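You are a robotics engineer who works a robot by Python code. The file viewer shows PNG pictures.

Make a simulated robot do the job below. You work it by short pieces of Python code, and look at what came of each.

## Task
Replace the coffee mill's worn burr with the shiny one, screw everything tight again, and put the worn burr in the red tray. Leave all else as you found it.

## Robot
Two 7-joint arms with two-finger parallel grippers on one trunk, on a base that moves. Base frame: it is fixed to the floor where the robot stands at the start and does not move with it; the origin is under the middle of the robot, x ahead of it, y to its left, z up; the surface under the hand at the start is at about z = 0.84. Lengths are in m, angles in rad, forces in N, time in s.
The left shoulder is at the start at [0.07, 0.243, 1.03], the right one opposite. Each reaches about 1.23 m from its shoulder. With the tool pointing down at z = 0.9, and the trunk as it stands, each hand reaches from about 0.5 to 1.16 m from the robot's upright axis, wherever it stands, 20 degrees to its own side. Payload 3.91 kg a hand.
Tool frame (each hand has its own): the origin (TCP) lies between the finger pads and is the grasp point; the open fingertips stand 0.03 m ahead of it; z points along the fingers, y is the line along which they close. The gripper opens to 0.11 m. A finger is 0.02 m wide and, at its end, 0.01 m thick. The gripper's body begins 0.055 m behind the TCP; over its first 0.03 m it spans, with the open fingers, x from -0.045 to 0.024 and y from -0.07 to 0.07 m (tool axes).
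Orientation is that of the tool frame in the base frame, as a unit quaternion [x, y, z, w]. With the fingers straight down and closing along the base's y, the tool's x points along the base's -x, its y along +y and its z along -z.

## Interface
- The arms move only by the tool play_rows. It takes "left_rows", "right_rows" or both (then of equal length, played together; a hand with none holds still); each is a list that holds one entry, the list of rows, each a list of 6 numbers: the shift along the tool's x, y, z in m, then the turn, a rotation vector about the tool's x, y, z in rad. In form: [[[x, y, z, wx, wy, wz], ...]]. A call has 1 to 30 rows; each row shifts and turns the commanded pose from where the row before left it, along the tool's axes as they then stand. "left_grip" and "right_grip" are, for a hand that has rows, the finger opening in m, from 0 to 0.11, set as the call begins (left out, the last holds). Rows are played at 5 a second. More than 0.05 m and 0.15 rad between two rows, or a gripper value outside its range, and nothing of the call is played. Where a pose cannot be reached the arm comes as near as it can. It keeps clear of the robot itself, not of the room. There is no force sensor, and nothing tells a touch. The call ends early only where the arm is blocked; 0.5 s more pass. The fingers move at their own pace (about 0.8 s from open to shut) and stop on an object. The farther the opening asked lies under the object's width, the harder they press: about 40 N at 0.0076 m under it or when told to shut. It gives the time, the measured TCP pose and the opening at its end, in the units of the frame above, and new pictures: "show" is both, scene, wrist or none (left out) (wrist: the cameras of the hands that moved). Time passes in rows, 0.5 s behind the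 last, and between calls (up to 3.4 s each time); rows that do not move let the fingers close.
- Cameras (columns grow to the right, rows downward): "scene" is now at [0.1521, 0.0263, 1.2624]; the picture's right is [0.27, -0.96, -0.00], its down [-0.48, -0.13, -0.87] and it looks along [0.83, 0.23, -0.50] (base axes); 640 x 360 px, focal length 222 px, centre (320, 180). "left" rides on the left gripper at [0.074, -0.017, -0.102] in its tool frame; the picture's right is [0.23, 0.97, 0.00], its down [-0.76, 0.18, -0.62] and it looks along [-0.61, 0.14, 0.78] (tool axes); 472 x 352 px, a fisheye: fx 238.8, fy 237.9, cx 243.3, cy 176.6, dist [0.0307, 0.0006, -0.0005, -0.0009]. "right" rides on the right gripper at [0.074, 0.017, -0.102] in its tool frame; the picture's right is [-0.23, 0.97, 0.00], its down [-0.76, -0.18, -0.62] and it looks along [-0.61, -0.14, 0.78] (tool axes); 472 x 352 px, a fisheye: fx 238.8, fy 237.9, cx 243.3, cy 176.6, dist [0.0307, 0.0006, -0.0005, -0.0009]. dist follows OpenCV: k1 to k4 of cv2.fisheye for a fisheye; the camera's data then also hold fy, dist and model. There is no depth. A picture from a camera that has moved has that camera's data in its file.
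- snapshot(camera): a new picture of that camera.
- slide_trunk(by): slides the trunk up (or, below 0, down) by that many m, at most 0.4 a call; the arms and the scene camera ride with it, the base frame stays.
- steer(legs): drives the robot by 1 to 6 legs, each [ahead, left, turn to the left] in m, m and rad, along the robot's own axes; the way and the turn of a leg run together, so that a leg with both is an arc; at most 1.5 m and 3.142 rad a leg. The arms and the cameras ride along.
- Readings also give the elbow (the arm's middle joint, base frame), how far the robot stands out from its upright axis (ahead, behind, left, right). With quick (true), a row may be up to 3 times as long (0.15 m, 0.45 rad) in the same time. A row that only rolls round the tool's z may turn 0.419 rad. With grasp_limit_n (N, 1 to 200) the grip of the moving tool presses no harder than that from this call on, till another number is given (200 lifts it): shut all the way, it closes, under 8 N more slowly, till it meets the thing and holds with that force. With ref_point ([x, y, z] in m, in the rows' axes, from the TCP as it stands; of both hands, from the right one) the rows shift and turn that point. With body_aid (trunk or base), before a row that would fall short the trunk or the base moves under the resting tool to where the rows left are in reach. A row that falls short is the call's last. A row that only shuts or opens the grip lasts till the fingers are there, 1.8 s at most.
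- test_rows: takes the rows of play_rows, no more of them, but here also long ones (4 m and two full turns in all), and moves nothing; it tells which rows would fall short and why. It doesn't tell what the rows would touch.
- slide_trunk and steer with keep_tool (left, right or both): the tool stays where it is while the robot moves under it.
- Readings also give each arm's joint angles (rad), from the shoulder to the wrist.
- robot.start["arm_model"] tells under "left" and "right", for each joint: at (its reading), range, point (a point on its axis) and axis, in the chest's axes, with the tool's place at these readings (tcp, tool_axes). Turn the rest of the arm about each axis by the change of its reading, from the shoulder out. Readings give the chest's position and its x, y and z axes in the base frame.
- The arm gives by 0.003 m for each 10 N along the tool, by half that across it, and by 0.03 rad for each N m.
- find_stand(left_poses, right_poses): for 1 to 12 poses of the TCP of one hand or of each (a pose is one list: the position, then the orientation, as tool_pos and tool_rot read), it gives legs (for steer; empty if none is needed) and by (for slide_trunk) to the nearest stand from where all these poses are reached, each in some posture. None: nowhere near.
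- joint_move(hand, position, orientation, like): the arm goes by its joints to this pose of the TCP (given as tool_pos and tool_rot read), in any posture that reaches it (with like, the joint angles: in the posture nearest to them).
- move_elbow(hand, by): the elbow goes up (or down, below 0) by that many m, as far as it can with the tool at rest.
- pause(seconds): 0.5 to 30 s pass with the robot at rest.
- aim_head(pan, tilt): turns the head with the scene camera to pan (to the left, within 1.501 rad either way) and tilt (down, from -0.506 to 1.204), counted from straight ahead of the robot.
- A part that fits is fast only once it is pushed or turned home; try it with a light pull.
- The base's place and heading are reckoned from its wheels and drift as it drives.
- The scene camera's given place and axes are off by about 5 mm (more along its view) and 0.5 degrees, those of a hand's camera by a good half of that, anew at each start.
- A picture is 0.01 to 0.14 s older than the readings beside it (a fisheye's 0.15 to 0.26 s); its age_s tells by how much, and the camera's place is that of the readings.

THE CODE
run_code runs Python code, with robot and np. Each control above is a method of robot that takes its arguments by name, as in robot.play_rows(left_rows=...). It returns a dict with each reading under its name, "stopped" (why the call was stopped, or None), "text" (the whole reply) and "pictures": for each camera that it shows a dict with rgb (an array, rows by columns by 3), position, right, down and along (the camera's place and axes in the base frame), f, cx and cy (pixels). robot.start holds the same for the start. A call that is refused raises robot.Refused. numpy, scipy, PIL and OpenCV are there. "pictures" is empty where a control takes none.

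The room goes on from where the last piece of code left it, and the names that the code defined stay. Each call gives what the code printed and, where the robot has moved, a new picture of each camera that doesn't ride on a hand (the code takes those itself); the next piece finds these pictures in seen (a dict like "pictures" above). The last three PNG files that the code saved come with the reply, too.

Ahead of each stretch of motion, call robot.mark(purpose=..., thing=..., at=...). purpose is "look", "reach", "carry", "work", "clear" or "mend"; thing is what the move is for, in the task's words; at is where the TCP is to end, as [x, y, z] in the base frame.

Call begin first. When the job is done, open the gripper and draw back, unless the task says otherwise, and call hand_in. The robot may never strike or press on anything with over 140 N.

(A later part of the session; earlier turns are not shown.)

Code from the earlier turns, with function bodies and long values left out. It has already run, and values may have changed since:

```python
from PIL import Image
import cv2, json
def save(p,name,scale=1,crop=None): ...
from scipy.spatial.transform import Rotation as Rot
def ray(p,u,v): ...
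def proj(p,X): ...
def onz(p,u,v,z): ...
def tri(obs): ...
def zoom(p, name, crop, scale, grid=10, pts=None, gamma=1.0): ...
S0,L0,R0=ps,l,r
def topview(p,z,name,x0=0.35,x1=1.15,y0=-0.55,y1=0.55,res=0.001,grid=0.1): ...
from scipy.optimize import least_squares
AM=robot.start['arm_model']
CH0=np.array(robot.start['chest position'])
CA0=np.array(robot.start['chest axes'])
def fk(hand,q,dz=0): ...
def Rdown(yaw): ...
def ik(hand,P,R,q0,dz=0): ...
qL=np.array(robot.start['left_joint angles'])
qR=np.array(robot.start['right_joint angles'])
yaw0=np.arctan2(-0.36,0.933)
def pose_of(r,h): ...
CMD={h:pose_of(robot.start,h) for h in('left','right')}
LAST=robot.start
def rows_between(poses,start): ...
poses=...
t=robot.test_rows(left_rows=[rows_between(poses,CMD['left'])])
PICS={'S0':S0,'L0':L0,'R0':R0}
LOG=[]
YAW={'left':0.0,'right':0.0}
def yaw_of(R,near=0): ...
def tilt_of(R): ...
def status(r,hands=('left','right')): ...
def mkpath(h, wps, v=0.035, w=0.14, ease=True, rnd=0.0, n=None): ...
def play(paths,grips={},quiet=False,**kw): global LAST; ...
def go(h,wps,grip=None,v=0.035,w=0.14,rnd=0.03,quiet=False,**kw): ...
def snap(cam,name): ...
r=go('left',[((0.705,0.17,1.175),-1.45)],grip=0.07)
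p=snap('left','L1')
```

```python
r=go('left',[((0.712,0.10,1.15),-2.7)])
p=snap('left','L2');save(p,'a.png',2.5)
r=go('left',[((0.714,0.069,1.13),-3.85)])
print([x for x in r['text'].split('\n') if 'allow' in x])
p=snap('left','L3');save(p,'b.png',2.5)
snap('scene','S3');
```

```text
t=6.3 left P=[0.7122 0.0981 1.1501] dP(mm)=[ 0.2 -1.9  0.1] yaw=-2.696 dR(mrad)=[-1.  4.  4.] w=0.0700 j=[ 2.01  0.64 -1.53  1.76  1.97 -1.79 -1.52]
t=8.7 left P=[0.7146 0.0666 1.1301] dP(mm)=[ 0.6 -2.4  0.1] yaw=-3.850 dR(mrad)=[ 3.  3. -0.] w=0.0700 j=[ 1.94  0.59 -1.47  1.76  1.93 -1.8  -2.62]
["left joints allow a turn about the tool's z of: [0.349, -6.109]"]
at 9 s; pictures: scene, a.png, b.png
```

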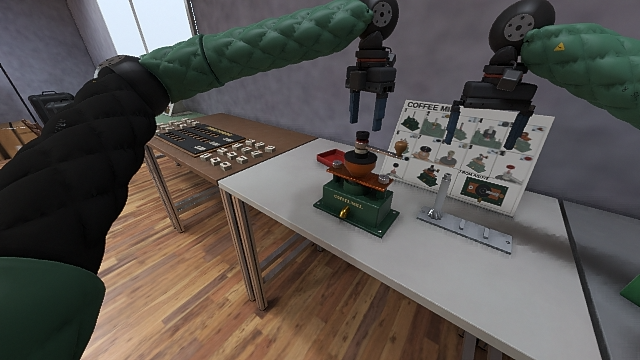

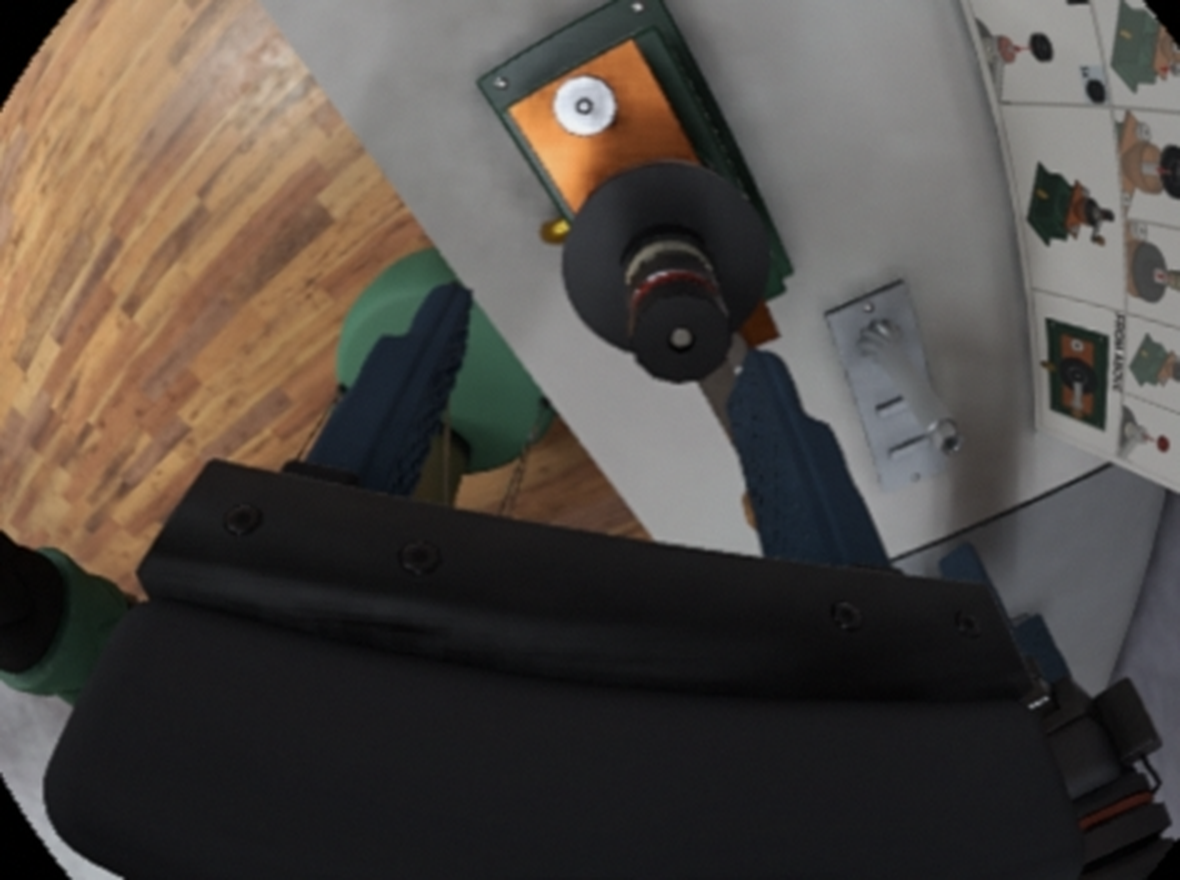

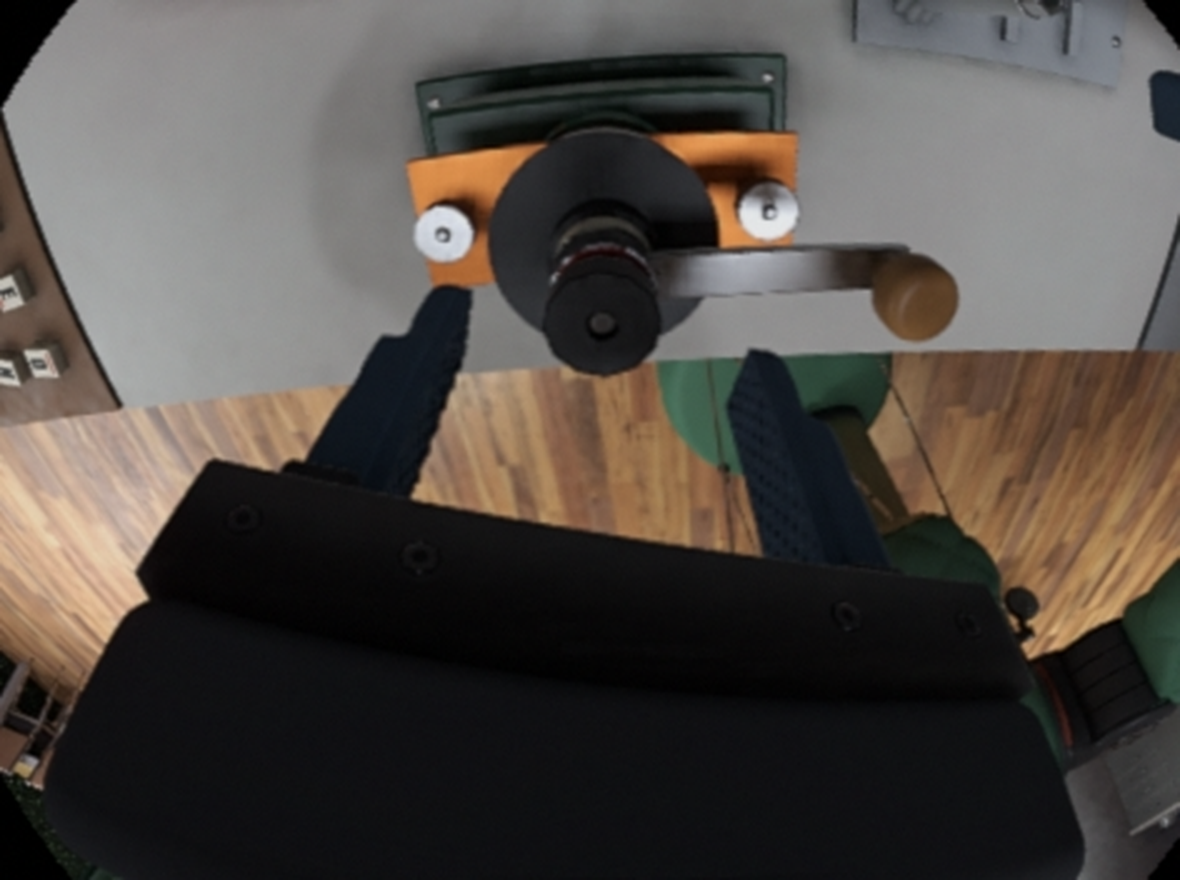

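```python
zoom(PICS['L1'],'a.png',(170,30,310,210),6)
zoom(PICS['L2'],'b.png',(180,0,400,205),5)
zoom(PICS['L3'],'c.png',(155,10,395,160),6,gamma=0.7)
```

```text
at 9 s; pictures: a.png, b.png, c.png
```

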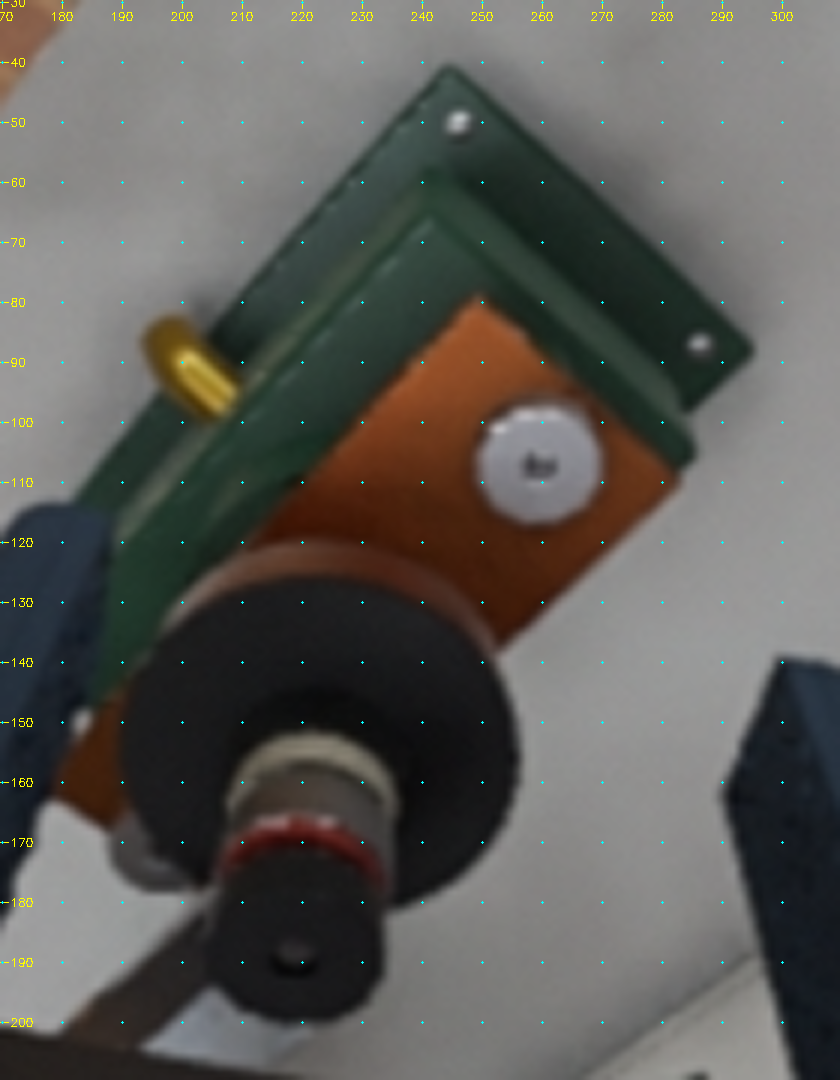

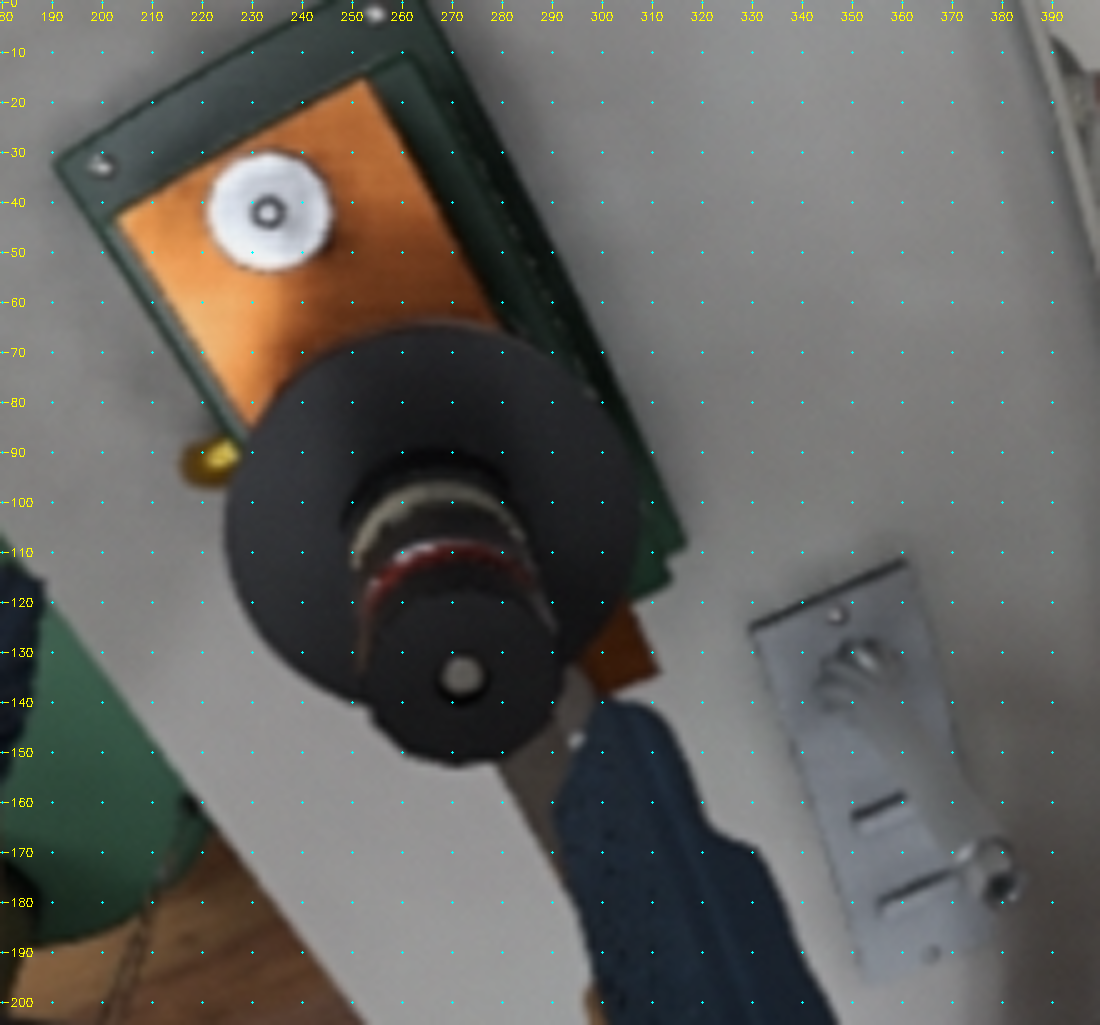

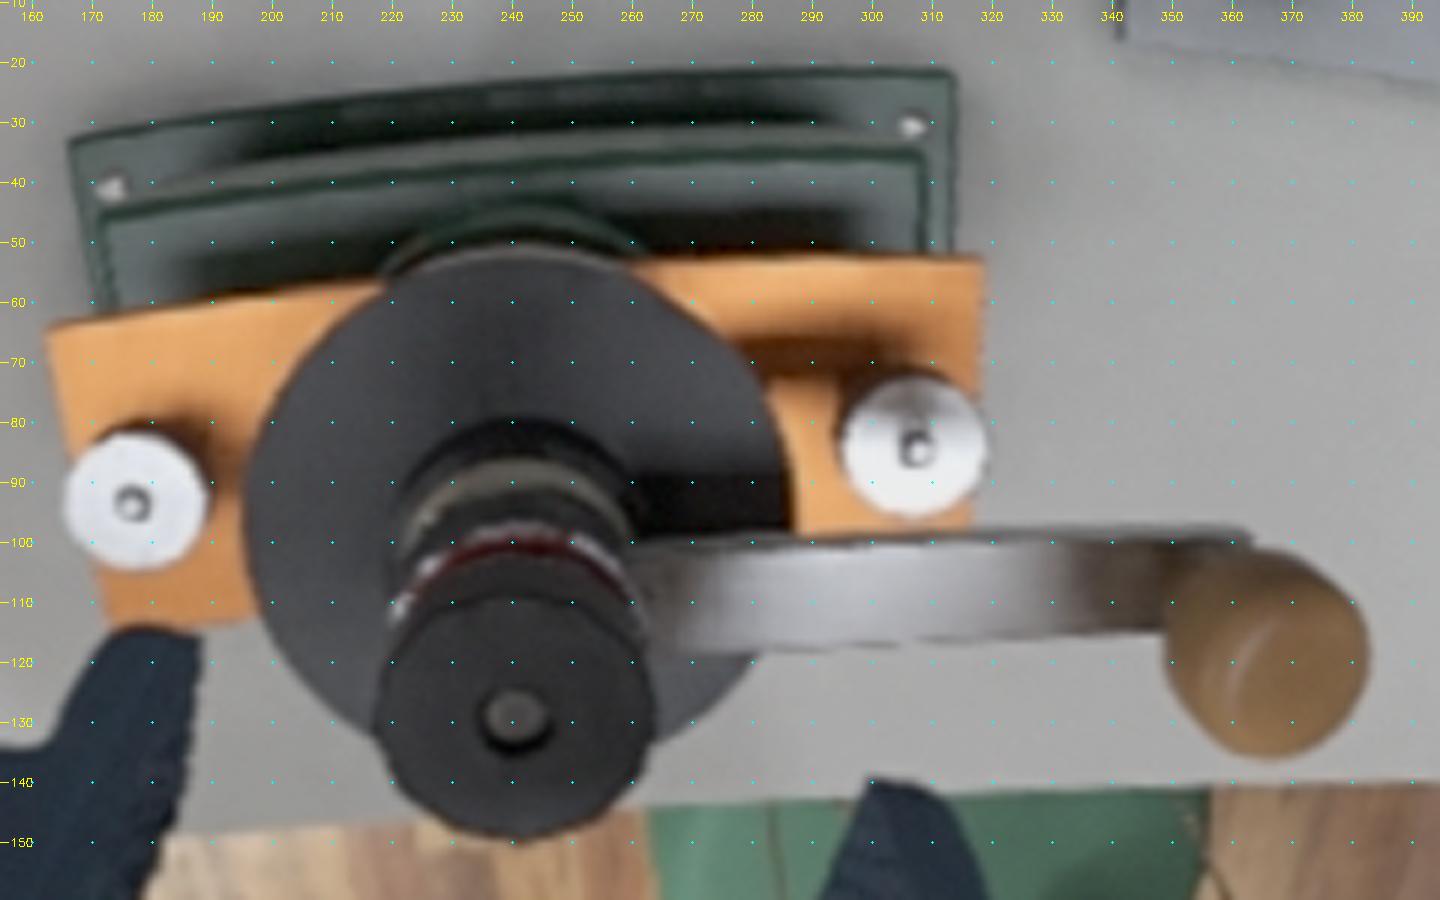

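```python
OBS={
'knob':{'S0':(363,132),'L0':(36,104),'L1':(218.6,189.3),'L2':(271.8,135.8),'L3':(240.6,129.8)},
'nutL':{'S0':(337.3,162),'L0':(113.7,98.3),'L1':(259.5,107.3),'L2':(233.2,42.1),'L3':(176.7,93.7)},
'nutR':{'S0':(384,176.3),'L0':(47,61),'R0':(414.3,44.3),'L3':(307.4,84.5)},
'pFR':{'S0':(384,189.3),'L0':(51,38),'R0':(401,9.5),'L1':(177.7,162.3)},
'pFL':{'S0':(326.8,169.5),'L0':(134,82),'L1':(249.5,78.7),'L2':(202.7,42.8),'L3':(172.5,115)},
'pBR':{'S0':(393.5,179),'R0':(384,63),'L2':(311.8,134),'L3':(318.8,52.7)},
'pBL':{'L0':(120,114.7),'L1':(283.3,109.8),'L2':(252.3,15),'L3':(162.2,64.3)},
'sFL':{'S0':(318,202.8),'L0':(167.5,62),'L1':(246,50.2),'L2':(200,32.7)},
'sFR':{'S0':(379.5,230.8),'L0':(85,18.5),'L1':(183.3,150)},
'sBR':{'S0':(393.8,211.8),'R0':(335.5,54.5),'L3':(306.7,30.8)},
'sBL':{'L0':(146.8,102.2),'L1':(286.3,87),'L2':(254.6,2.5),'L3':(173,41.2)},
'nb':{'S0':(448,173.5),'R0':(275.5,112),'L2':(379.2,176.2)},
'stL':{'S0':(423,211),'R0':(285,81.7),'L2':(346.8,122.6)},
'stR':{'S0':(508,242),'R0':(154.3,65.7),'L2':(366.3,190.3),'L3':(446.3,16.5)},
}
CAL={c:np.zeros(6) for c in('left','right','scene')}
def camR(p):
    M=np.array([p['right'],p['down'],p['along']]).T;U,_,V=np.linalg.svd(M);return U@V
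def corr(p,c=None,e=None):
    if c is None:c=CAL[p['cam']]
    if e is not None:c=c+e
    M=camR(p);q=dict(p);q['position']=np.array(p['position'])+M@c[:3];M=M@Rot.from_rotvec(c[3:]).as_matrix()
    q['right'],q['down'],q['along']=M.T;return q
PTS={};PERR={}
def bundle(verbose=True,sp=0.0003,sr=0.001):
    names=list(OBS);pics=sorted({k for o in OBS.values() for k in o});cams=['left','right','scene']
    X0=[tri([(corr(PICS[k]),*uv) for k,uv in OBS[n].items()])[0] for n in names]
    x0=np.r_[np.concatenate([CAL[c] for c in cams]),np.zeros(6*len(pics)),np.ravel(X0)]
    def f(x):
        C={c:x[6*i:6*i+6] for i,c in enumerate(cams)};E=x[18:18+6*len(pics)].reshape(-1,6);X=x[18+6*len(pics):].reshape(-1,3)
        Q={k:corr(PICS[k],C[PICS[k]['cam']],E[i]) for i,k in enumerate(pics)}
        res=[(proj(Q[k],X[i])-uv)/0.5 for i,n in enumerate(names) for k,uv in OBS[n].items()]
        pr=[C[c]/(np.r_[[0.005]*3,[0.009]*3] if c=='scene' else np.r_[[0.0025]*3,[0.005]*3]) for c in cams]
        return np.r_[np.ravel(res),np.ravel(pr),(E/np.r_[[sp]*3,[sr]*3]).ravel()]
    s=least_squares(f,x0,loss='soft_l1',f_scale=2,x_scale=1e-3);x=s.x
    sd=np.sqrt(np.diag(np.linalg.inv(s.jac.T@s.jac)))
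    for i,c in enumerate(cams):CAL[c]=x[6*i:6*i+6];print(c,np.round(CAL[c]*1e3,1),'+-',np.round(sd[6*i:6*i+6]*1e3,1))
    for i,k in enumerate(pics):PERR[k]=x[18+6*i:24+6*i]
    X=x[18+6*len(pics):].reshape(-1,3);SD=sd[18+6*len(pics):].reshape(-1,3);j=0
    for i,n in enumerate(names):
        PTS[n]=X[i];m=len(OBS[n]);rs=s.fun[j:j+2*m].reshape(-1,2)*0.5;j+=2*m
        if verbose:print(n,X[i],np.round(SD[i]*1e3,1),{k:float(np.round(np.linalg.norm(r_),1)) for k,r_ in zip(OBS[n],rs)})
bundle()
```

```text
left [ 1.4 -0.8 -0.6  4.4 -0.1 -7.5] +- [0.8 1.4 1.6 2.2 2.9 2.7]
right [-0.2 -0.7 -2.   4.1 -2.7  0.1] +- [1.8 1.6 1.8 4.2 4.  3.9]
scene [ 4.8  1.1  7.3 -1.3 -2.8 -7.9] +- [3.4 3.6 3.3 5.7 5.4 4.3]
knob [0.7133 0.0679 1.0821] [0.5 0.5 2.1] {'S0': 0.1, 'L0': 0.5, 'L1': 0.3, 'L2': 0.4, 'L3': 0.4}
nutL [0.7406 0.1351 0.9782] [0.5 0.5 2.4] {'S0': 0.3, 'L0': 0.3, 'L1': 0.3, 'L2': 0.4, 'L3': 0.7}
nutR [0.6861 0.0015 0.9799] [0.8 0.8 2.3] {'S0': 0.4, 'L0': 0.7, 'R0': 0.3, 'L3': 0.5}
pFR [ 0.651  -0.0026  0.9619] [0.8 1.  2.4] {'S0': 0.2, 'L0': 0.6, 'R0': 0.5, 'L1': 1.3}
pFL [0.7162 0.1627 0.9603] [0.5 0.5 2.4] {'S0': 0.7, 'L0': 0.5, 'L1': 0.7, 'L2': 0.4, 'L3': 1.5}
pBR [ 0.7101 -0.0268  0.962 ] [0.8 0.9 2.4] {'S0': 0.4, 'R0': 0.2, 'L2': 0.6, 'L3': 0.6}
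pBL [0.7775 0.1375 0.9603] [0.6 0.6 2.5] {'L0': 0.4, 'L1': 0.5, 'L2': 0.3, 'L3': 0.6}
sFL [0.7047 0.1831 0.845 ] [0.7 0.7 3.2] {'S0': 0.2, 'L0': 0.3, 'L1': 0.4, 'L2': 0.4}
sFR [ 0.6351 -0.0123  0.8413] [1.9 1.8 3.5] {'S0': 1.2, 'L0': 2.7, 'L1': 19.9}
sBR [ 0.72   -0.0457  0.8483] [1.  1.1 3.1] {'S0': 0.2, 'R0': 0.3, 'L3': 0.3}
sBL [0.7982 0.1457 0.8456] [0.9 0.7 3.4] {'L0': 0.1, 'L1': 0.4, 'L2': 0.7, 'L3': 0.7}
nb [ 0.7406 -0.159   0.9823] [1.3 1.5 2.5] {'S0': 0.5, 'R0': 0.2, 'L2': 0.3}
stL [ 0.7521 -0.13    0.8457] [1.4 1.6 3.3] {'S0': 0.1, 'R0': 0.1, 'L2': 0.1}
stR [ 0.6746 -0.3184  0.8483] [1.7 2.9 3.5] {'S0': 0.4, 'R0': 0.4, 'L2': 1.3, 'L3': 2.0}
at 9 s; pictures: none, as the robot has not moved
```

```python
del OBS['sFR']['L1'];del OBS['pFL']['L3'];del OBS['stR']['L3']
bundle(False);print({k:v for k,v in PTS.items()})
def P_(k): return corr(PICS[k],None,PERR.get(k))
def circ(c,z,r,n=48):
    a=np.linspace(0,2*np.pi,n,endpoint=False);return np.stack([c[0]+r*np.cos(a),c[1]+r*np.sin(a),np.full(n,z)],1)
def sideview(p,c,name=None,z0=0.93,z1=1.11,hw=0.06,res=0.0002,gamma=0.6):
    # rectify on the vertical plane through the axis c that faces the camera
    d=np.array(c[:2])-np.array(p['position'])[:2];d/=np.linalg.norm(d);s=np.array([d[1],-d[0]])
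    S,Z=np.meshgrid(np.arange(-hw,hw,res),np.arange(z1,z0,-res))
    P=np.stack([c[0]+S*s[0],c[1]+S*s[1],Z],-1);uv=proj(p,P).astype(np.float32)
    im=cv2.remap((255*(np.array(p['rgb'])/255)**gamma).astype(np.uint8),uv[...,0],uv[...,1],cv2.INTER_CUBIC)
    for z in np.arange(np.ceil(z0*100)/100,z1,0.01):
        y=int(round((z1-z)/res));cv2.putText(im,'%.2f'%z,(2,y+4),0,0.4,(255,255,0),1)
        for x in np.arange(-np.floor(hw*100)/100,hw,0.01):cv2.circle(im,(int(round((x+hw)/res)),y),1 if abs(x)>1e-6 else 2,(0,255,255),-1)
    if name:Image.fromarray(im).save(name)
    return im
MC=PTS['knob'][:2].copy()
for k in('S0','S3','L0'):
    p=P_(k);d=np.r_[MC,1.05]-p['position'];print(k,'elev',np.degrees(np.arctan2(-d[2],np.hypot(*d[:2]))),np.linalg.norm(d))
Image.fromarray(np.hstack([sideview(P_(k),MC) for k in('S0','L0')])).save('a.png')
zoom(PICS['L3'],'b.png',(110,100,240,210),8,gamma=0.5)
zoom(PICS['L3'],'c.png',(270,125,370,235),8,gamma=0.5)
```

```text
left [ 1.5 -0.9 -0.2  4.1 -1.2 -5.8] +- [0.8 1.4 1.6 2.4 2.8 2.6]
right [-0.1 -0.4 -2.5  3.2 -1.2 -3.6] +- [1.8 1.6 1.8 4.1 3.9 4. ]
scene [ 3.2  1.3  7.5 -1.3 -0.7 -7.5] +- [3.2 3.6 3.3 5.7 5.2 4.2]
{'knob': array([0.7132, 0.068 , 1.082 ]), 'nutL': array([0.7406, 0.135 , 0.9781]), 'nutR': array([0.6857, 0.0019, 0.9797]), 'pFR': array([ 0.6506, -0.0025,  0.9617]), 'pFL': array([0.7159, 0.1622, 0.9597]), 'pBR': array([ 0.7098, -0.0265,  0.962 ]), 'pBL': array([0.7775, 0.1373, 0.9603]), 'sFL': array([0.7048, 0.183 , 0.8446]), 'sFR': array([ 0.6283, -0.0086,  0.8459]), 'sBR': array([ 0.7196, -0.0455,  0.8481]), 'sBL': array([0.7982, 0.1454, 0.8457]), 'nb': array([ 0.7406, -0.1588,  0.9824]), 'stL': array([ 0.7521, -0.1299,  0.8457]), 'stR': array([ 0.6762, -0.3201,  0.8466])}
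S0 elev 20.459432175712188 0.5937040062435174
S3 elev 20.535944379079183 0.5930312214576878
L0 elev 44.012480638327006 0.37636757488478095
at 9 s; pictures: a.png, b.png, c.png
```

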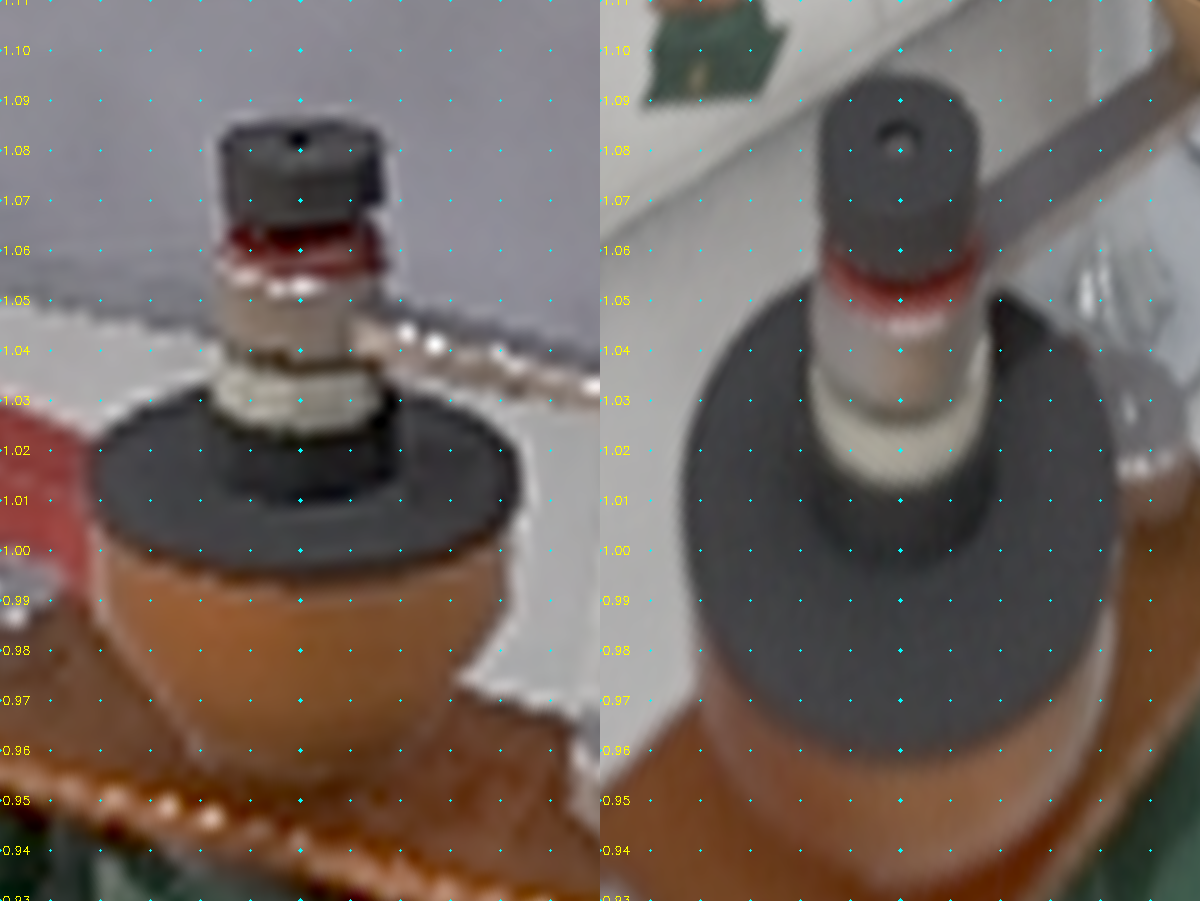

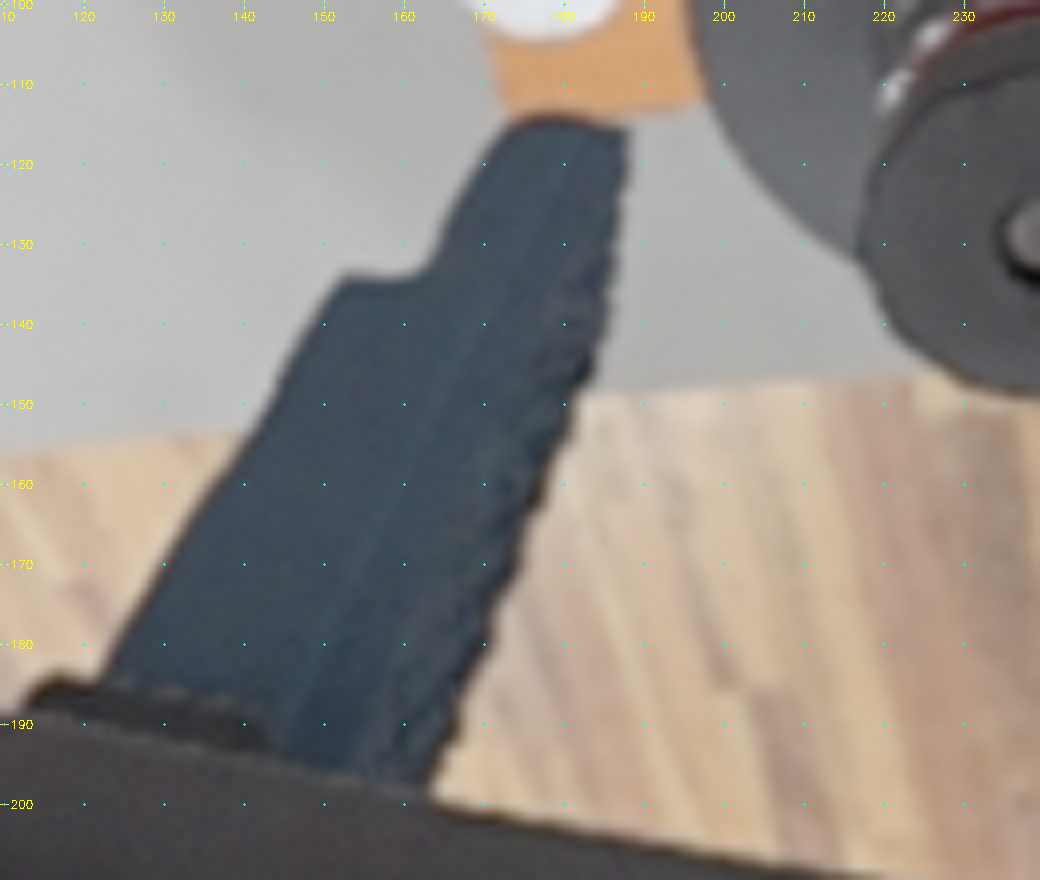

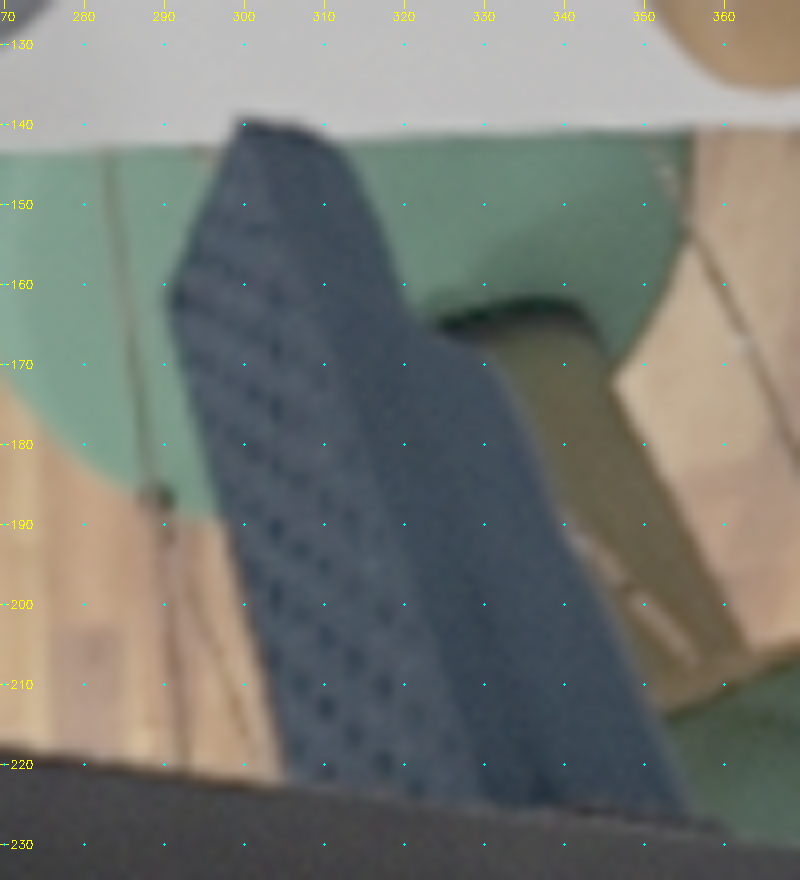

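```python
def mount(r,p,h):
    P,R=pose_of(r,h);return R.T@(np.array(p['position'])-P),R.T@camR(p)
ms=[mount(robot.start,PICS['L0'],'left')]+[mount(LOG[i],PICS['L%d'%(i+1)],'left') for i in range(3)]
for m in ms:print(m[0],m[1].T.ravel())
print(mount(robot.start,PICS['R0'],'right'))
print(robot.snapshot(camera='left').keys())
tm=np.mean([m[0] for m in ms],0);Rm=Rot.from_matrix([m[1] for m in ms]).mean().as_matrix()
def toolcam(h,cal=True):
    t,R=MOUNT[h];p=dict(PICS['L0']);p['cam']=h;p['position']=t;p['right'],p['down'],p['along']=R.T
    return corr(p) if cal else p
MOUNT={'left':(tm,Rm),'right':mount(robot.start,PICS['R0'],'right')}
for cal in(False,True):
    tc=toolcam('left',cal)
    print([onz(tc,*uv,0.03) for uv in((188,115.7),(299.3,139.3),(290.5,161))])
zoom(PICS['L0'],'a.png',(100,95,180,175),10,gamma=0.6)
zoom(PICS['L0'],'b.png',(300,135,380,215),10,gamma=0.6)
```

```text
[ 0.0722 -0.0188 -0.102 ] [ 0.226   0.9741 -0.0009 -0.7621  0.1763 -0.623  -0.6067  0.1415  0.7822]
[ 0.0727 -0.0181 -0.1037] [ 0.2283  0.9736 -0.0013 -0.7606  0.1775 -0.6245 -0.6078  0.1435  0.781 ]
[ 0.0726 -0.0169 -0.1039] [ 0.225   0.9744 -0.0018 -0.7619  0.1748 -0.6237 -0.6074  0.1417  0.7817]
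[ 0.0728 -0.0171 -0.104 ] [ 0.2269  0.9739 -0.0016 -0.7622  0.1766 -0.6228 -0.6062  0.1425  0.7824]
(array([ 0.0727,  0.0174, -0.1019]), array([[-0.2274, -0.7614, -0.607 ],
       [ 0.9738, -0.1793, -0.1399],
       [-0.0023, -0.6229,  0.7823]]))
dict_keys(['stopped', 'text', 'taken', 'pictures'])
[array([ 0.008 , -0.0372,  0.03  ]), array([0.0075, 0.0349, 0.03  ]), array([-0.0103,  0.0351,  0.03  ])]
[array([ 0.0096, -0.0364,  0.03  ]), array([0.0096, 0.0354, 0.03  ]), array([-0.008 ,  0.0355,  0.03  ])]
at 9 s; pictures: a.png, b.png
```

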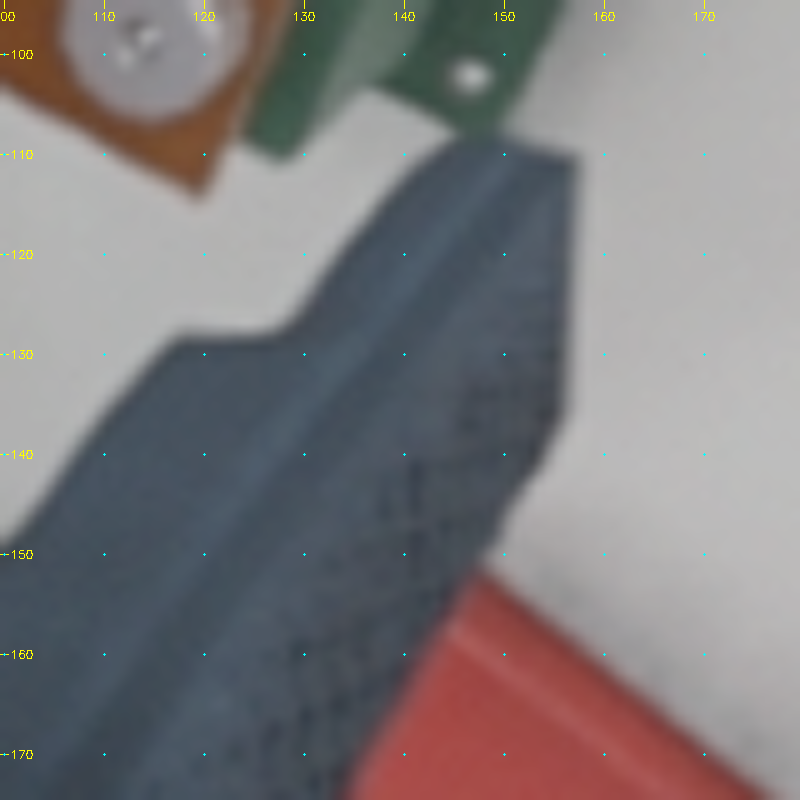

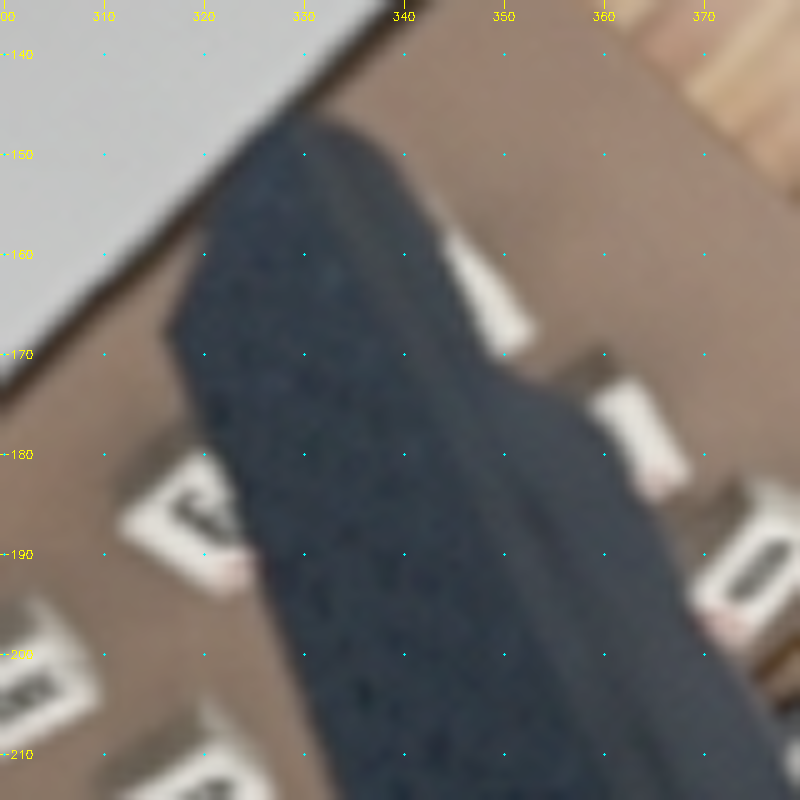

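```python
r=robot.pause(seconds=0.5);status(r)
for h in('left','right'):
    p=robot.snapshot(camera=h)['pictures'][h];print(p['position'],mount(r,p,h)[0])
print(PICS['L3']['position'],PICS['R0']['position'])
print(r['chest position'],r['chest axes'])
tc=toolcam('left')
print([onz(tc,*uv,0.03) for uv in((157.5,110.3),(156.3,136),(326.3,146.3),(316,167.7))])
```

```text
t=9.2 left P=[0.7147 0.0667 1.13  ] dP(mm)=[ 0.7 -2.3  0. ] yaw=-3.850 dR(mrad)=[ 1.  4. -0.] w=0.0700 j=[ 1.94  0.59 -1.47  1.76  1.93 -1.8  -2.62]
t=9.2 right P=[ 0.7165 -0.1882  1.1049] dP(mm)=[ 1.2 -1.8 -1.3] yaw=-0.000 dR(mrad)=[ 2.  0. -0.] w=0.1101 j=[ 1.66  0.74 -1.15  1.84 -1.38  2.01 -1.99]
[0.7815 0.0321 1.2337] [ 0.0728 -0.0171 -0.104 ]
[ 0.642  -0.1708  1.208 ] [ 0.0747  0.0172 -0.103 ]
[0.7813 0.0319 1.2338] [ 0.6428 -0.1686  1.2082]
[0.0108, -0.0001, 1.0307] [[0.9999, 0.0, -0.0102], [0.0, 1.0, 0.0008], [0.0102, -0.0008, 0.9999]]
[array([ 0.0097, -0.0559,  0.03  ]), array([-0.0089, -0.0559,  0.03  ]), array([0.0095, 0.0554, 0.03  ]), array([-0.0089,  0.0556,  0.03  ])]
at 9 s; pictures: scene
```

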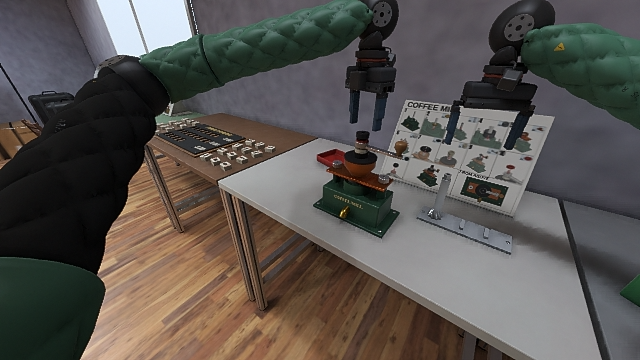

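```python
MOUNT['right']=(np.array([0.0737,0.0173,-0.1025]),MOUNT['right'][1])
def toolpose(p):
    t,Rm_=MOUNT[p['cam']];R=camR(p)@Rm_.T;return np.array(p['position'])-R@t,R
def camerr(h,name=None):
    p=snap(h,name or 'tmp');P,R=toolpose(p)
    e=P-CMD[h][0];print(' cam-TCP',P,'minus cmd(mm)',np.round(e*1e3,1),'rot(mrad)',np.round(Rot.from_matrix(R@CMD[h][1].T).as_rotvec()*1e3,1));return p,e
for k in('L0','L1','L2','L3'):print(k,toolpose(PICS[k])[0],PERR[k]*1e3)
p,e=camerr('left')
OFF={'left':np.array([0.0004,-0.0020,0.0003]),'right':np.zeros(3)}   # actual minus commanded
OFF['left']=e
tgt=np.r_[MC,1.100]-OFF['left']
r=go('left',[(tgt,-3.95)],grip=0.05,v=0.015)
p,e=camerr('left','L4')
zoom(corr(p),'a.png',(170,90,320,220),7,pts=np.r_[circ(MC,1.082,0.016),circ(MC,1.069,0.016)],gamma=0.6)
save(seen['scene'],'b.png',6,(320,80,430,190))
```

```text
L0 [0.6632 0.3254 1.2082] [-0.0161  0.1306 -0.0643 -0.3277 -0.2139 -0.434 ]
L1 [0.7051 0.1683 1.1759] [ 0.027  -0.002   0.0558 -0.1518 -0.0442  0.547 ]
L2 [0.7125 0.0974 1.1506] [-0.1638 -0.0215 -0.1219  0.5511 -0.9688 -0.1911]
L3 [0.7144 0.0659 1.1307] [ 0.1743 -0.119   0.1282  0.095   1.2852 -0.113 ]
 cam-TCP [0.7145 0.066  1.1306] minus cmd(mm) [ 0.5 -3.   0.6] rot(mrad) [2.4 2.8 2.1]
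t=10.4 left P=[0.7135 0.0688 1.1001] dP(mm)=[ 0.8 -2.2  0.7] yaw=-3.947 dR(mrad)=[-1. -2.  3.] w=0.0501 j=[ 1.9   0.6  -1.48  1.8   1.89 -1.77 -2.71]
 cam-TCP [0.7138 0.0664 1.0992] minus cmd(mm) [ 1.1 -4.6 -0.2] rot(mrad) [ 1.9 -3.2  0.7]
at 10 s; pictures: scene, a.png, b.png
```

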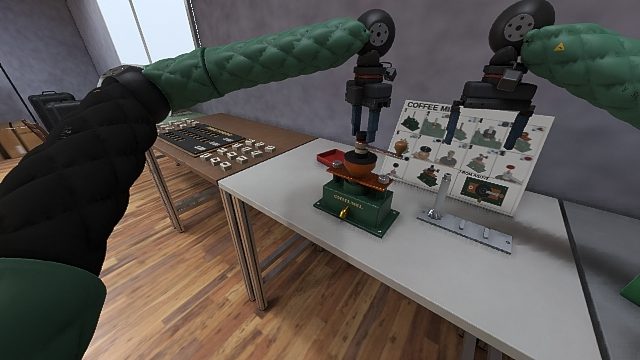

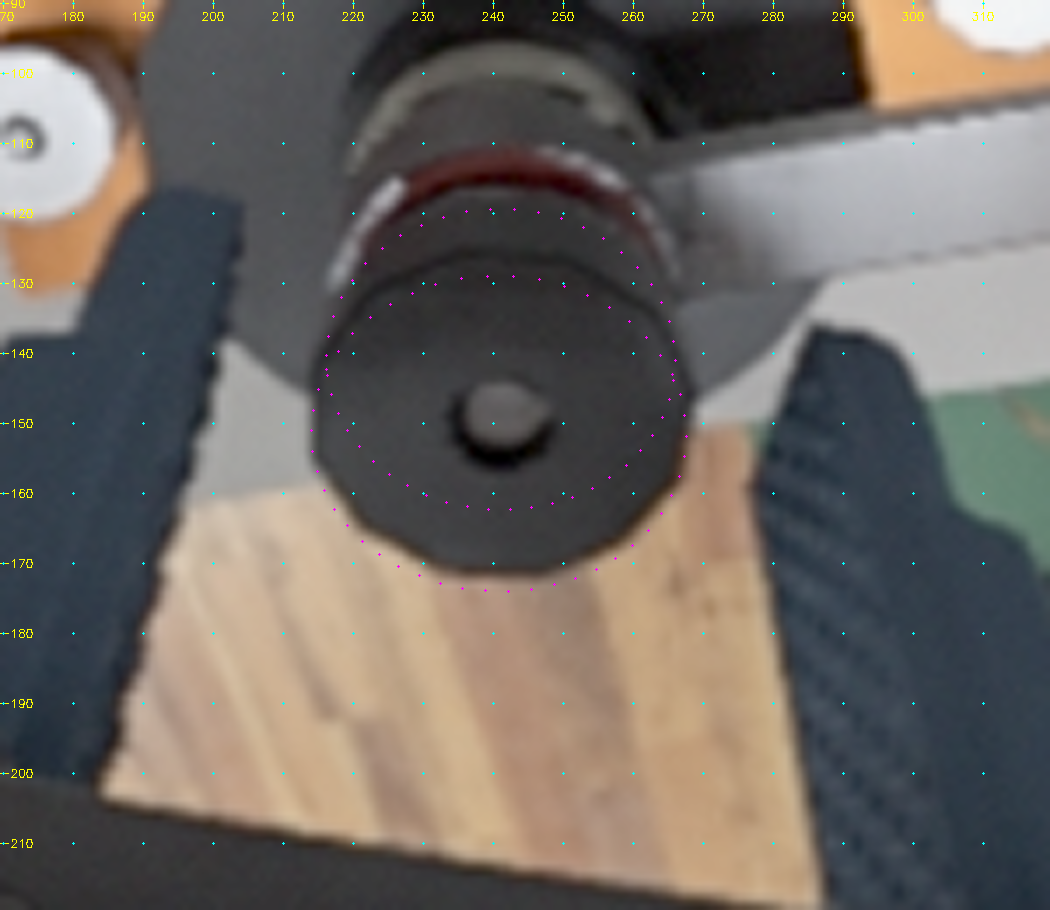

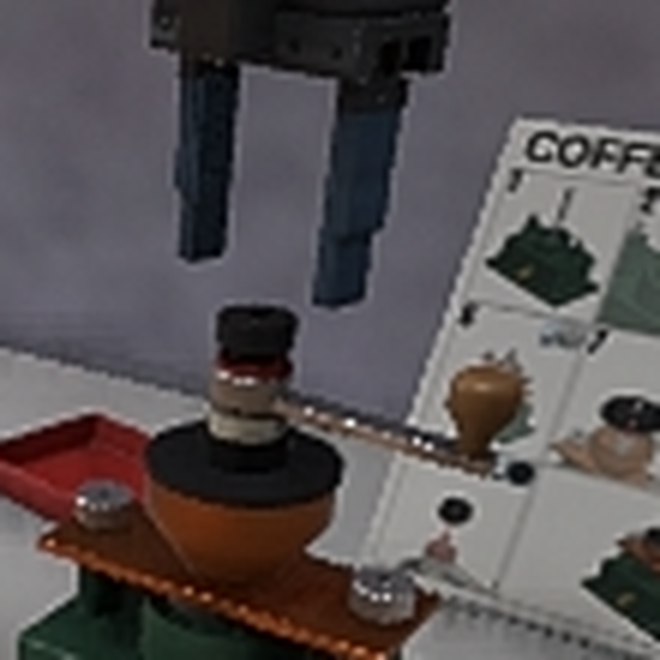

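```python
tc=toolcam('left')
for z in(0.016,0.018,0.02):print(z,onz(tc,240.7,149.6,z),np.linalg.norm(onz(tc,214,149,z)-onz(tc,268.3,149,z)))
print([onz(tc,*uv,0.03) for uv in((204.3,118.7),(285.3,135.7),(277,158.5))])
zoom(PICS['L4'],'a.png',(145,10,345,140),7,gamma=0.8)
```

```text
0.016 [ 0.0014 -0.0013  0.016 ] 0.0318228012959668
0.018 [ 0.0002 -0.001   0.018 ] 0.03235786706717694
0.02 [-0.0011 -0.0008  0.02  ] 0.03289293283838709
[array([ 0.0097, -0.0261,  0.03  ]), array([0.0098, 0.0256, 0.03  ]), array([-0.0082,  0.0258,  0.03  ])]
at 10 s; pictures: a.png
```

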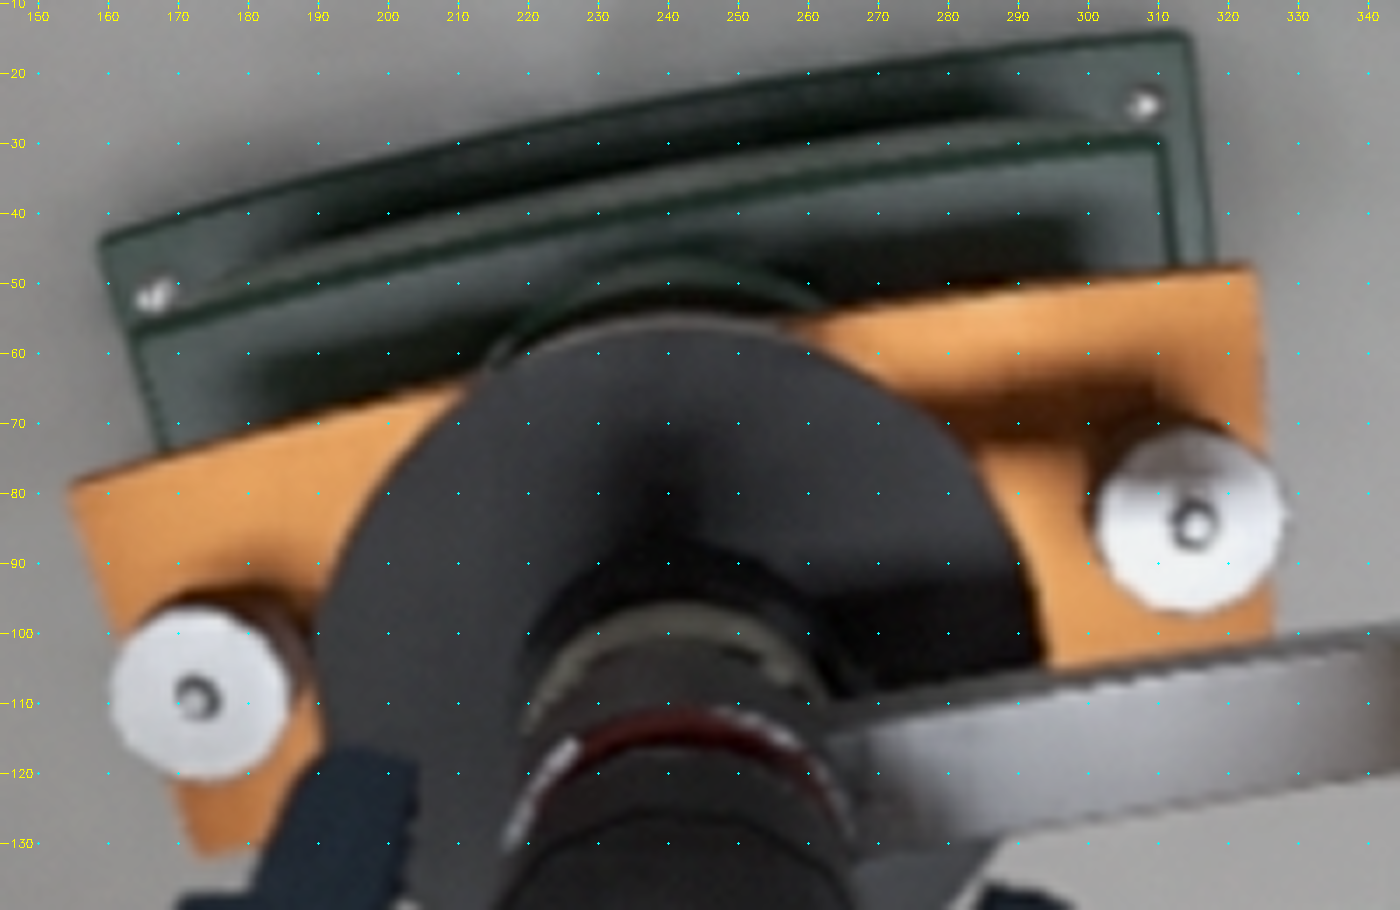

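```python
def hold(h,n=1): return [(CMD[h][0].copy(),CMD[h][1].copy(),YAW[h])]*n
def grip(h,wd,quiet=False,**kw): return play({h:hold(h)},{h:wd},quiet,**kw)
r=grip('left',0.0)
p5,e=camerr('left','L5')
robot.mark(purpose='work',thing='black knob nut: unscrew it',at=[0.713,0.068,1.102])
r=go('left',[(CMD['left'][0]+[0,0,0.0007],YAW['left']+1.6)])
p6,e=camerr('left','L6')
def two(ps,name,crop,sc,gamma=0.6,pts=None,grid=10):
    ims=[]
    for i,p in enumerate(ps):
        zoom(p,'/tmp/z.png',crop,sc,gamma=gamma,grid=grid,pts=None if pts is None else pts[i]);ims.append(np.array(Image.open('/tmp/z.png')))
    Image.fromarray(np.hstack(ims)).save(name)
two([p5,p6],'a.png',(190,85,295,185),7)
```

```text
t=11.5 left P=[0.7137 0.0691 1.0996] dP(mm)=[ 1.  -1.9  0.2] yaw=-3.947 dR(mrad)=[0. 0. 3.] w=0.0326 j=[ 1.9   0.6  -1.48  1.8   1.89 -1.77 -2.7 ]
 cam-TCP [0.7143 0.067  1.0991] minus cmd(mm) [ 1.6 -4.  -0.3] rot(mrad) [ 2.8 -2.5  2.7]
t=14.5 left P=[0.7142 0.0689 1.099 ] dP(mm)=[ 1.5 -2.1 -1.1] yaw=-2.356 dR(mrad)=[ 3. -1. -6.] w=0.0326 j=[ 2.03  0.6  -1.65  1.8   1.97 -1.66 -1.16]
 cam-TCP [0.7147 0.0691 1.0975] minus cmd(mm) [ 2.  -1.9 -2.6] rot(mrad) [ 4.1  2.  -3.6]
at 14 s; pictures: scene, z.png, a.png
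```

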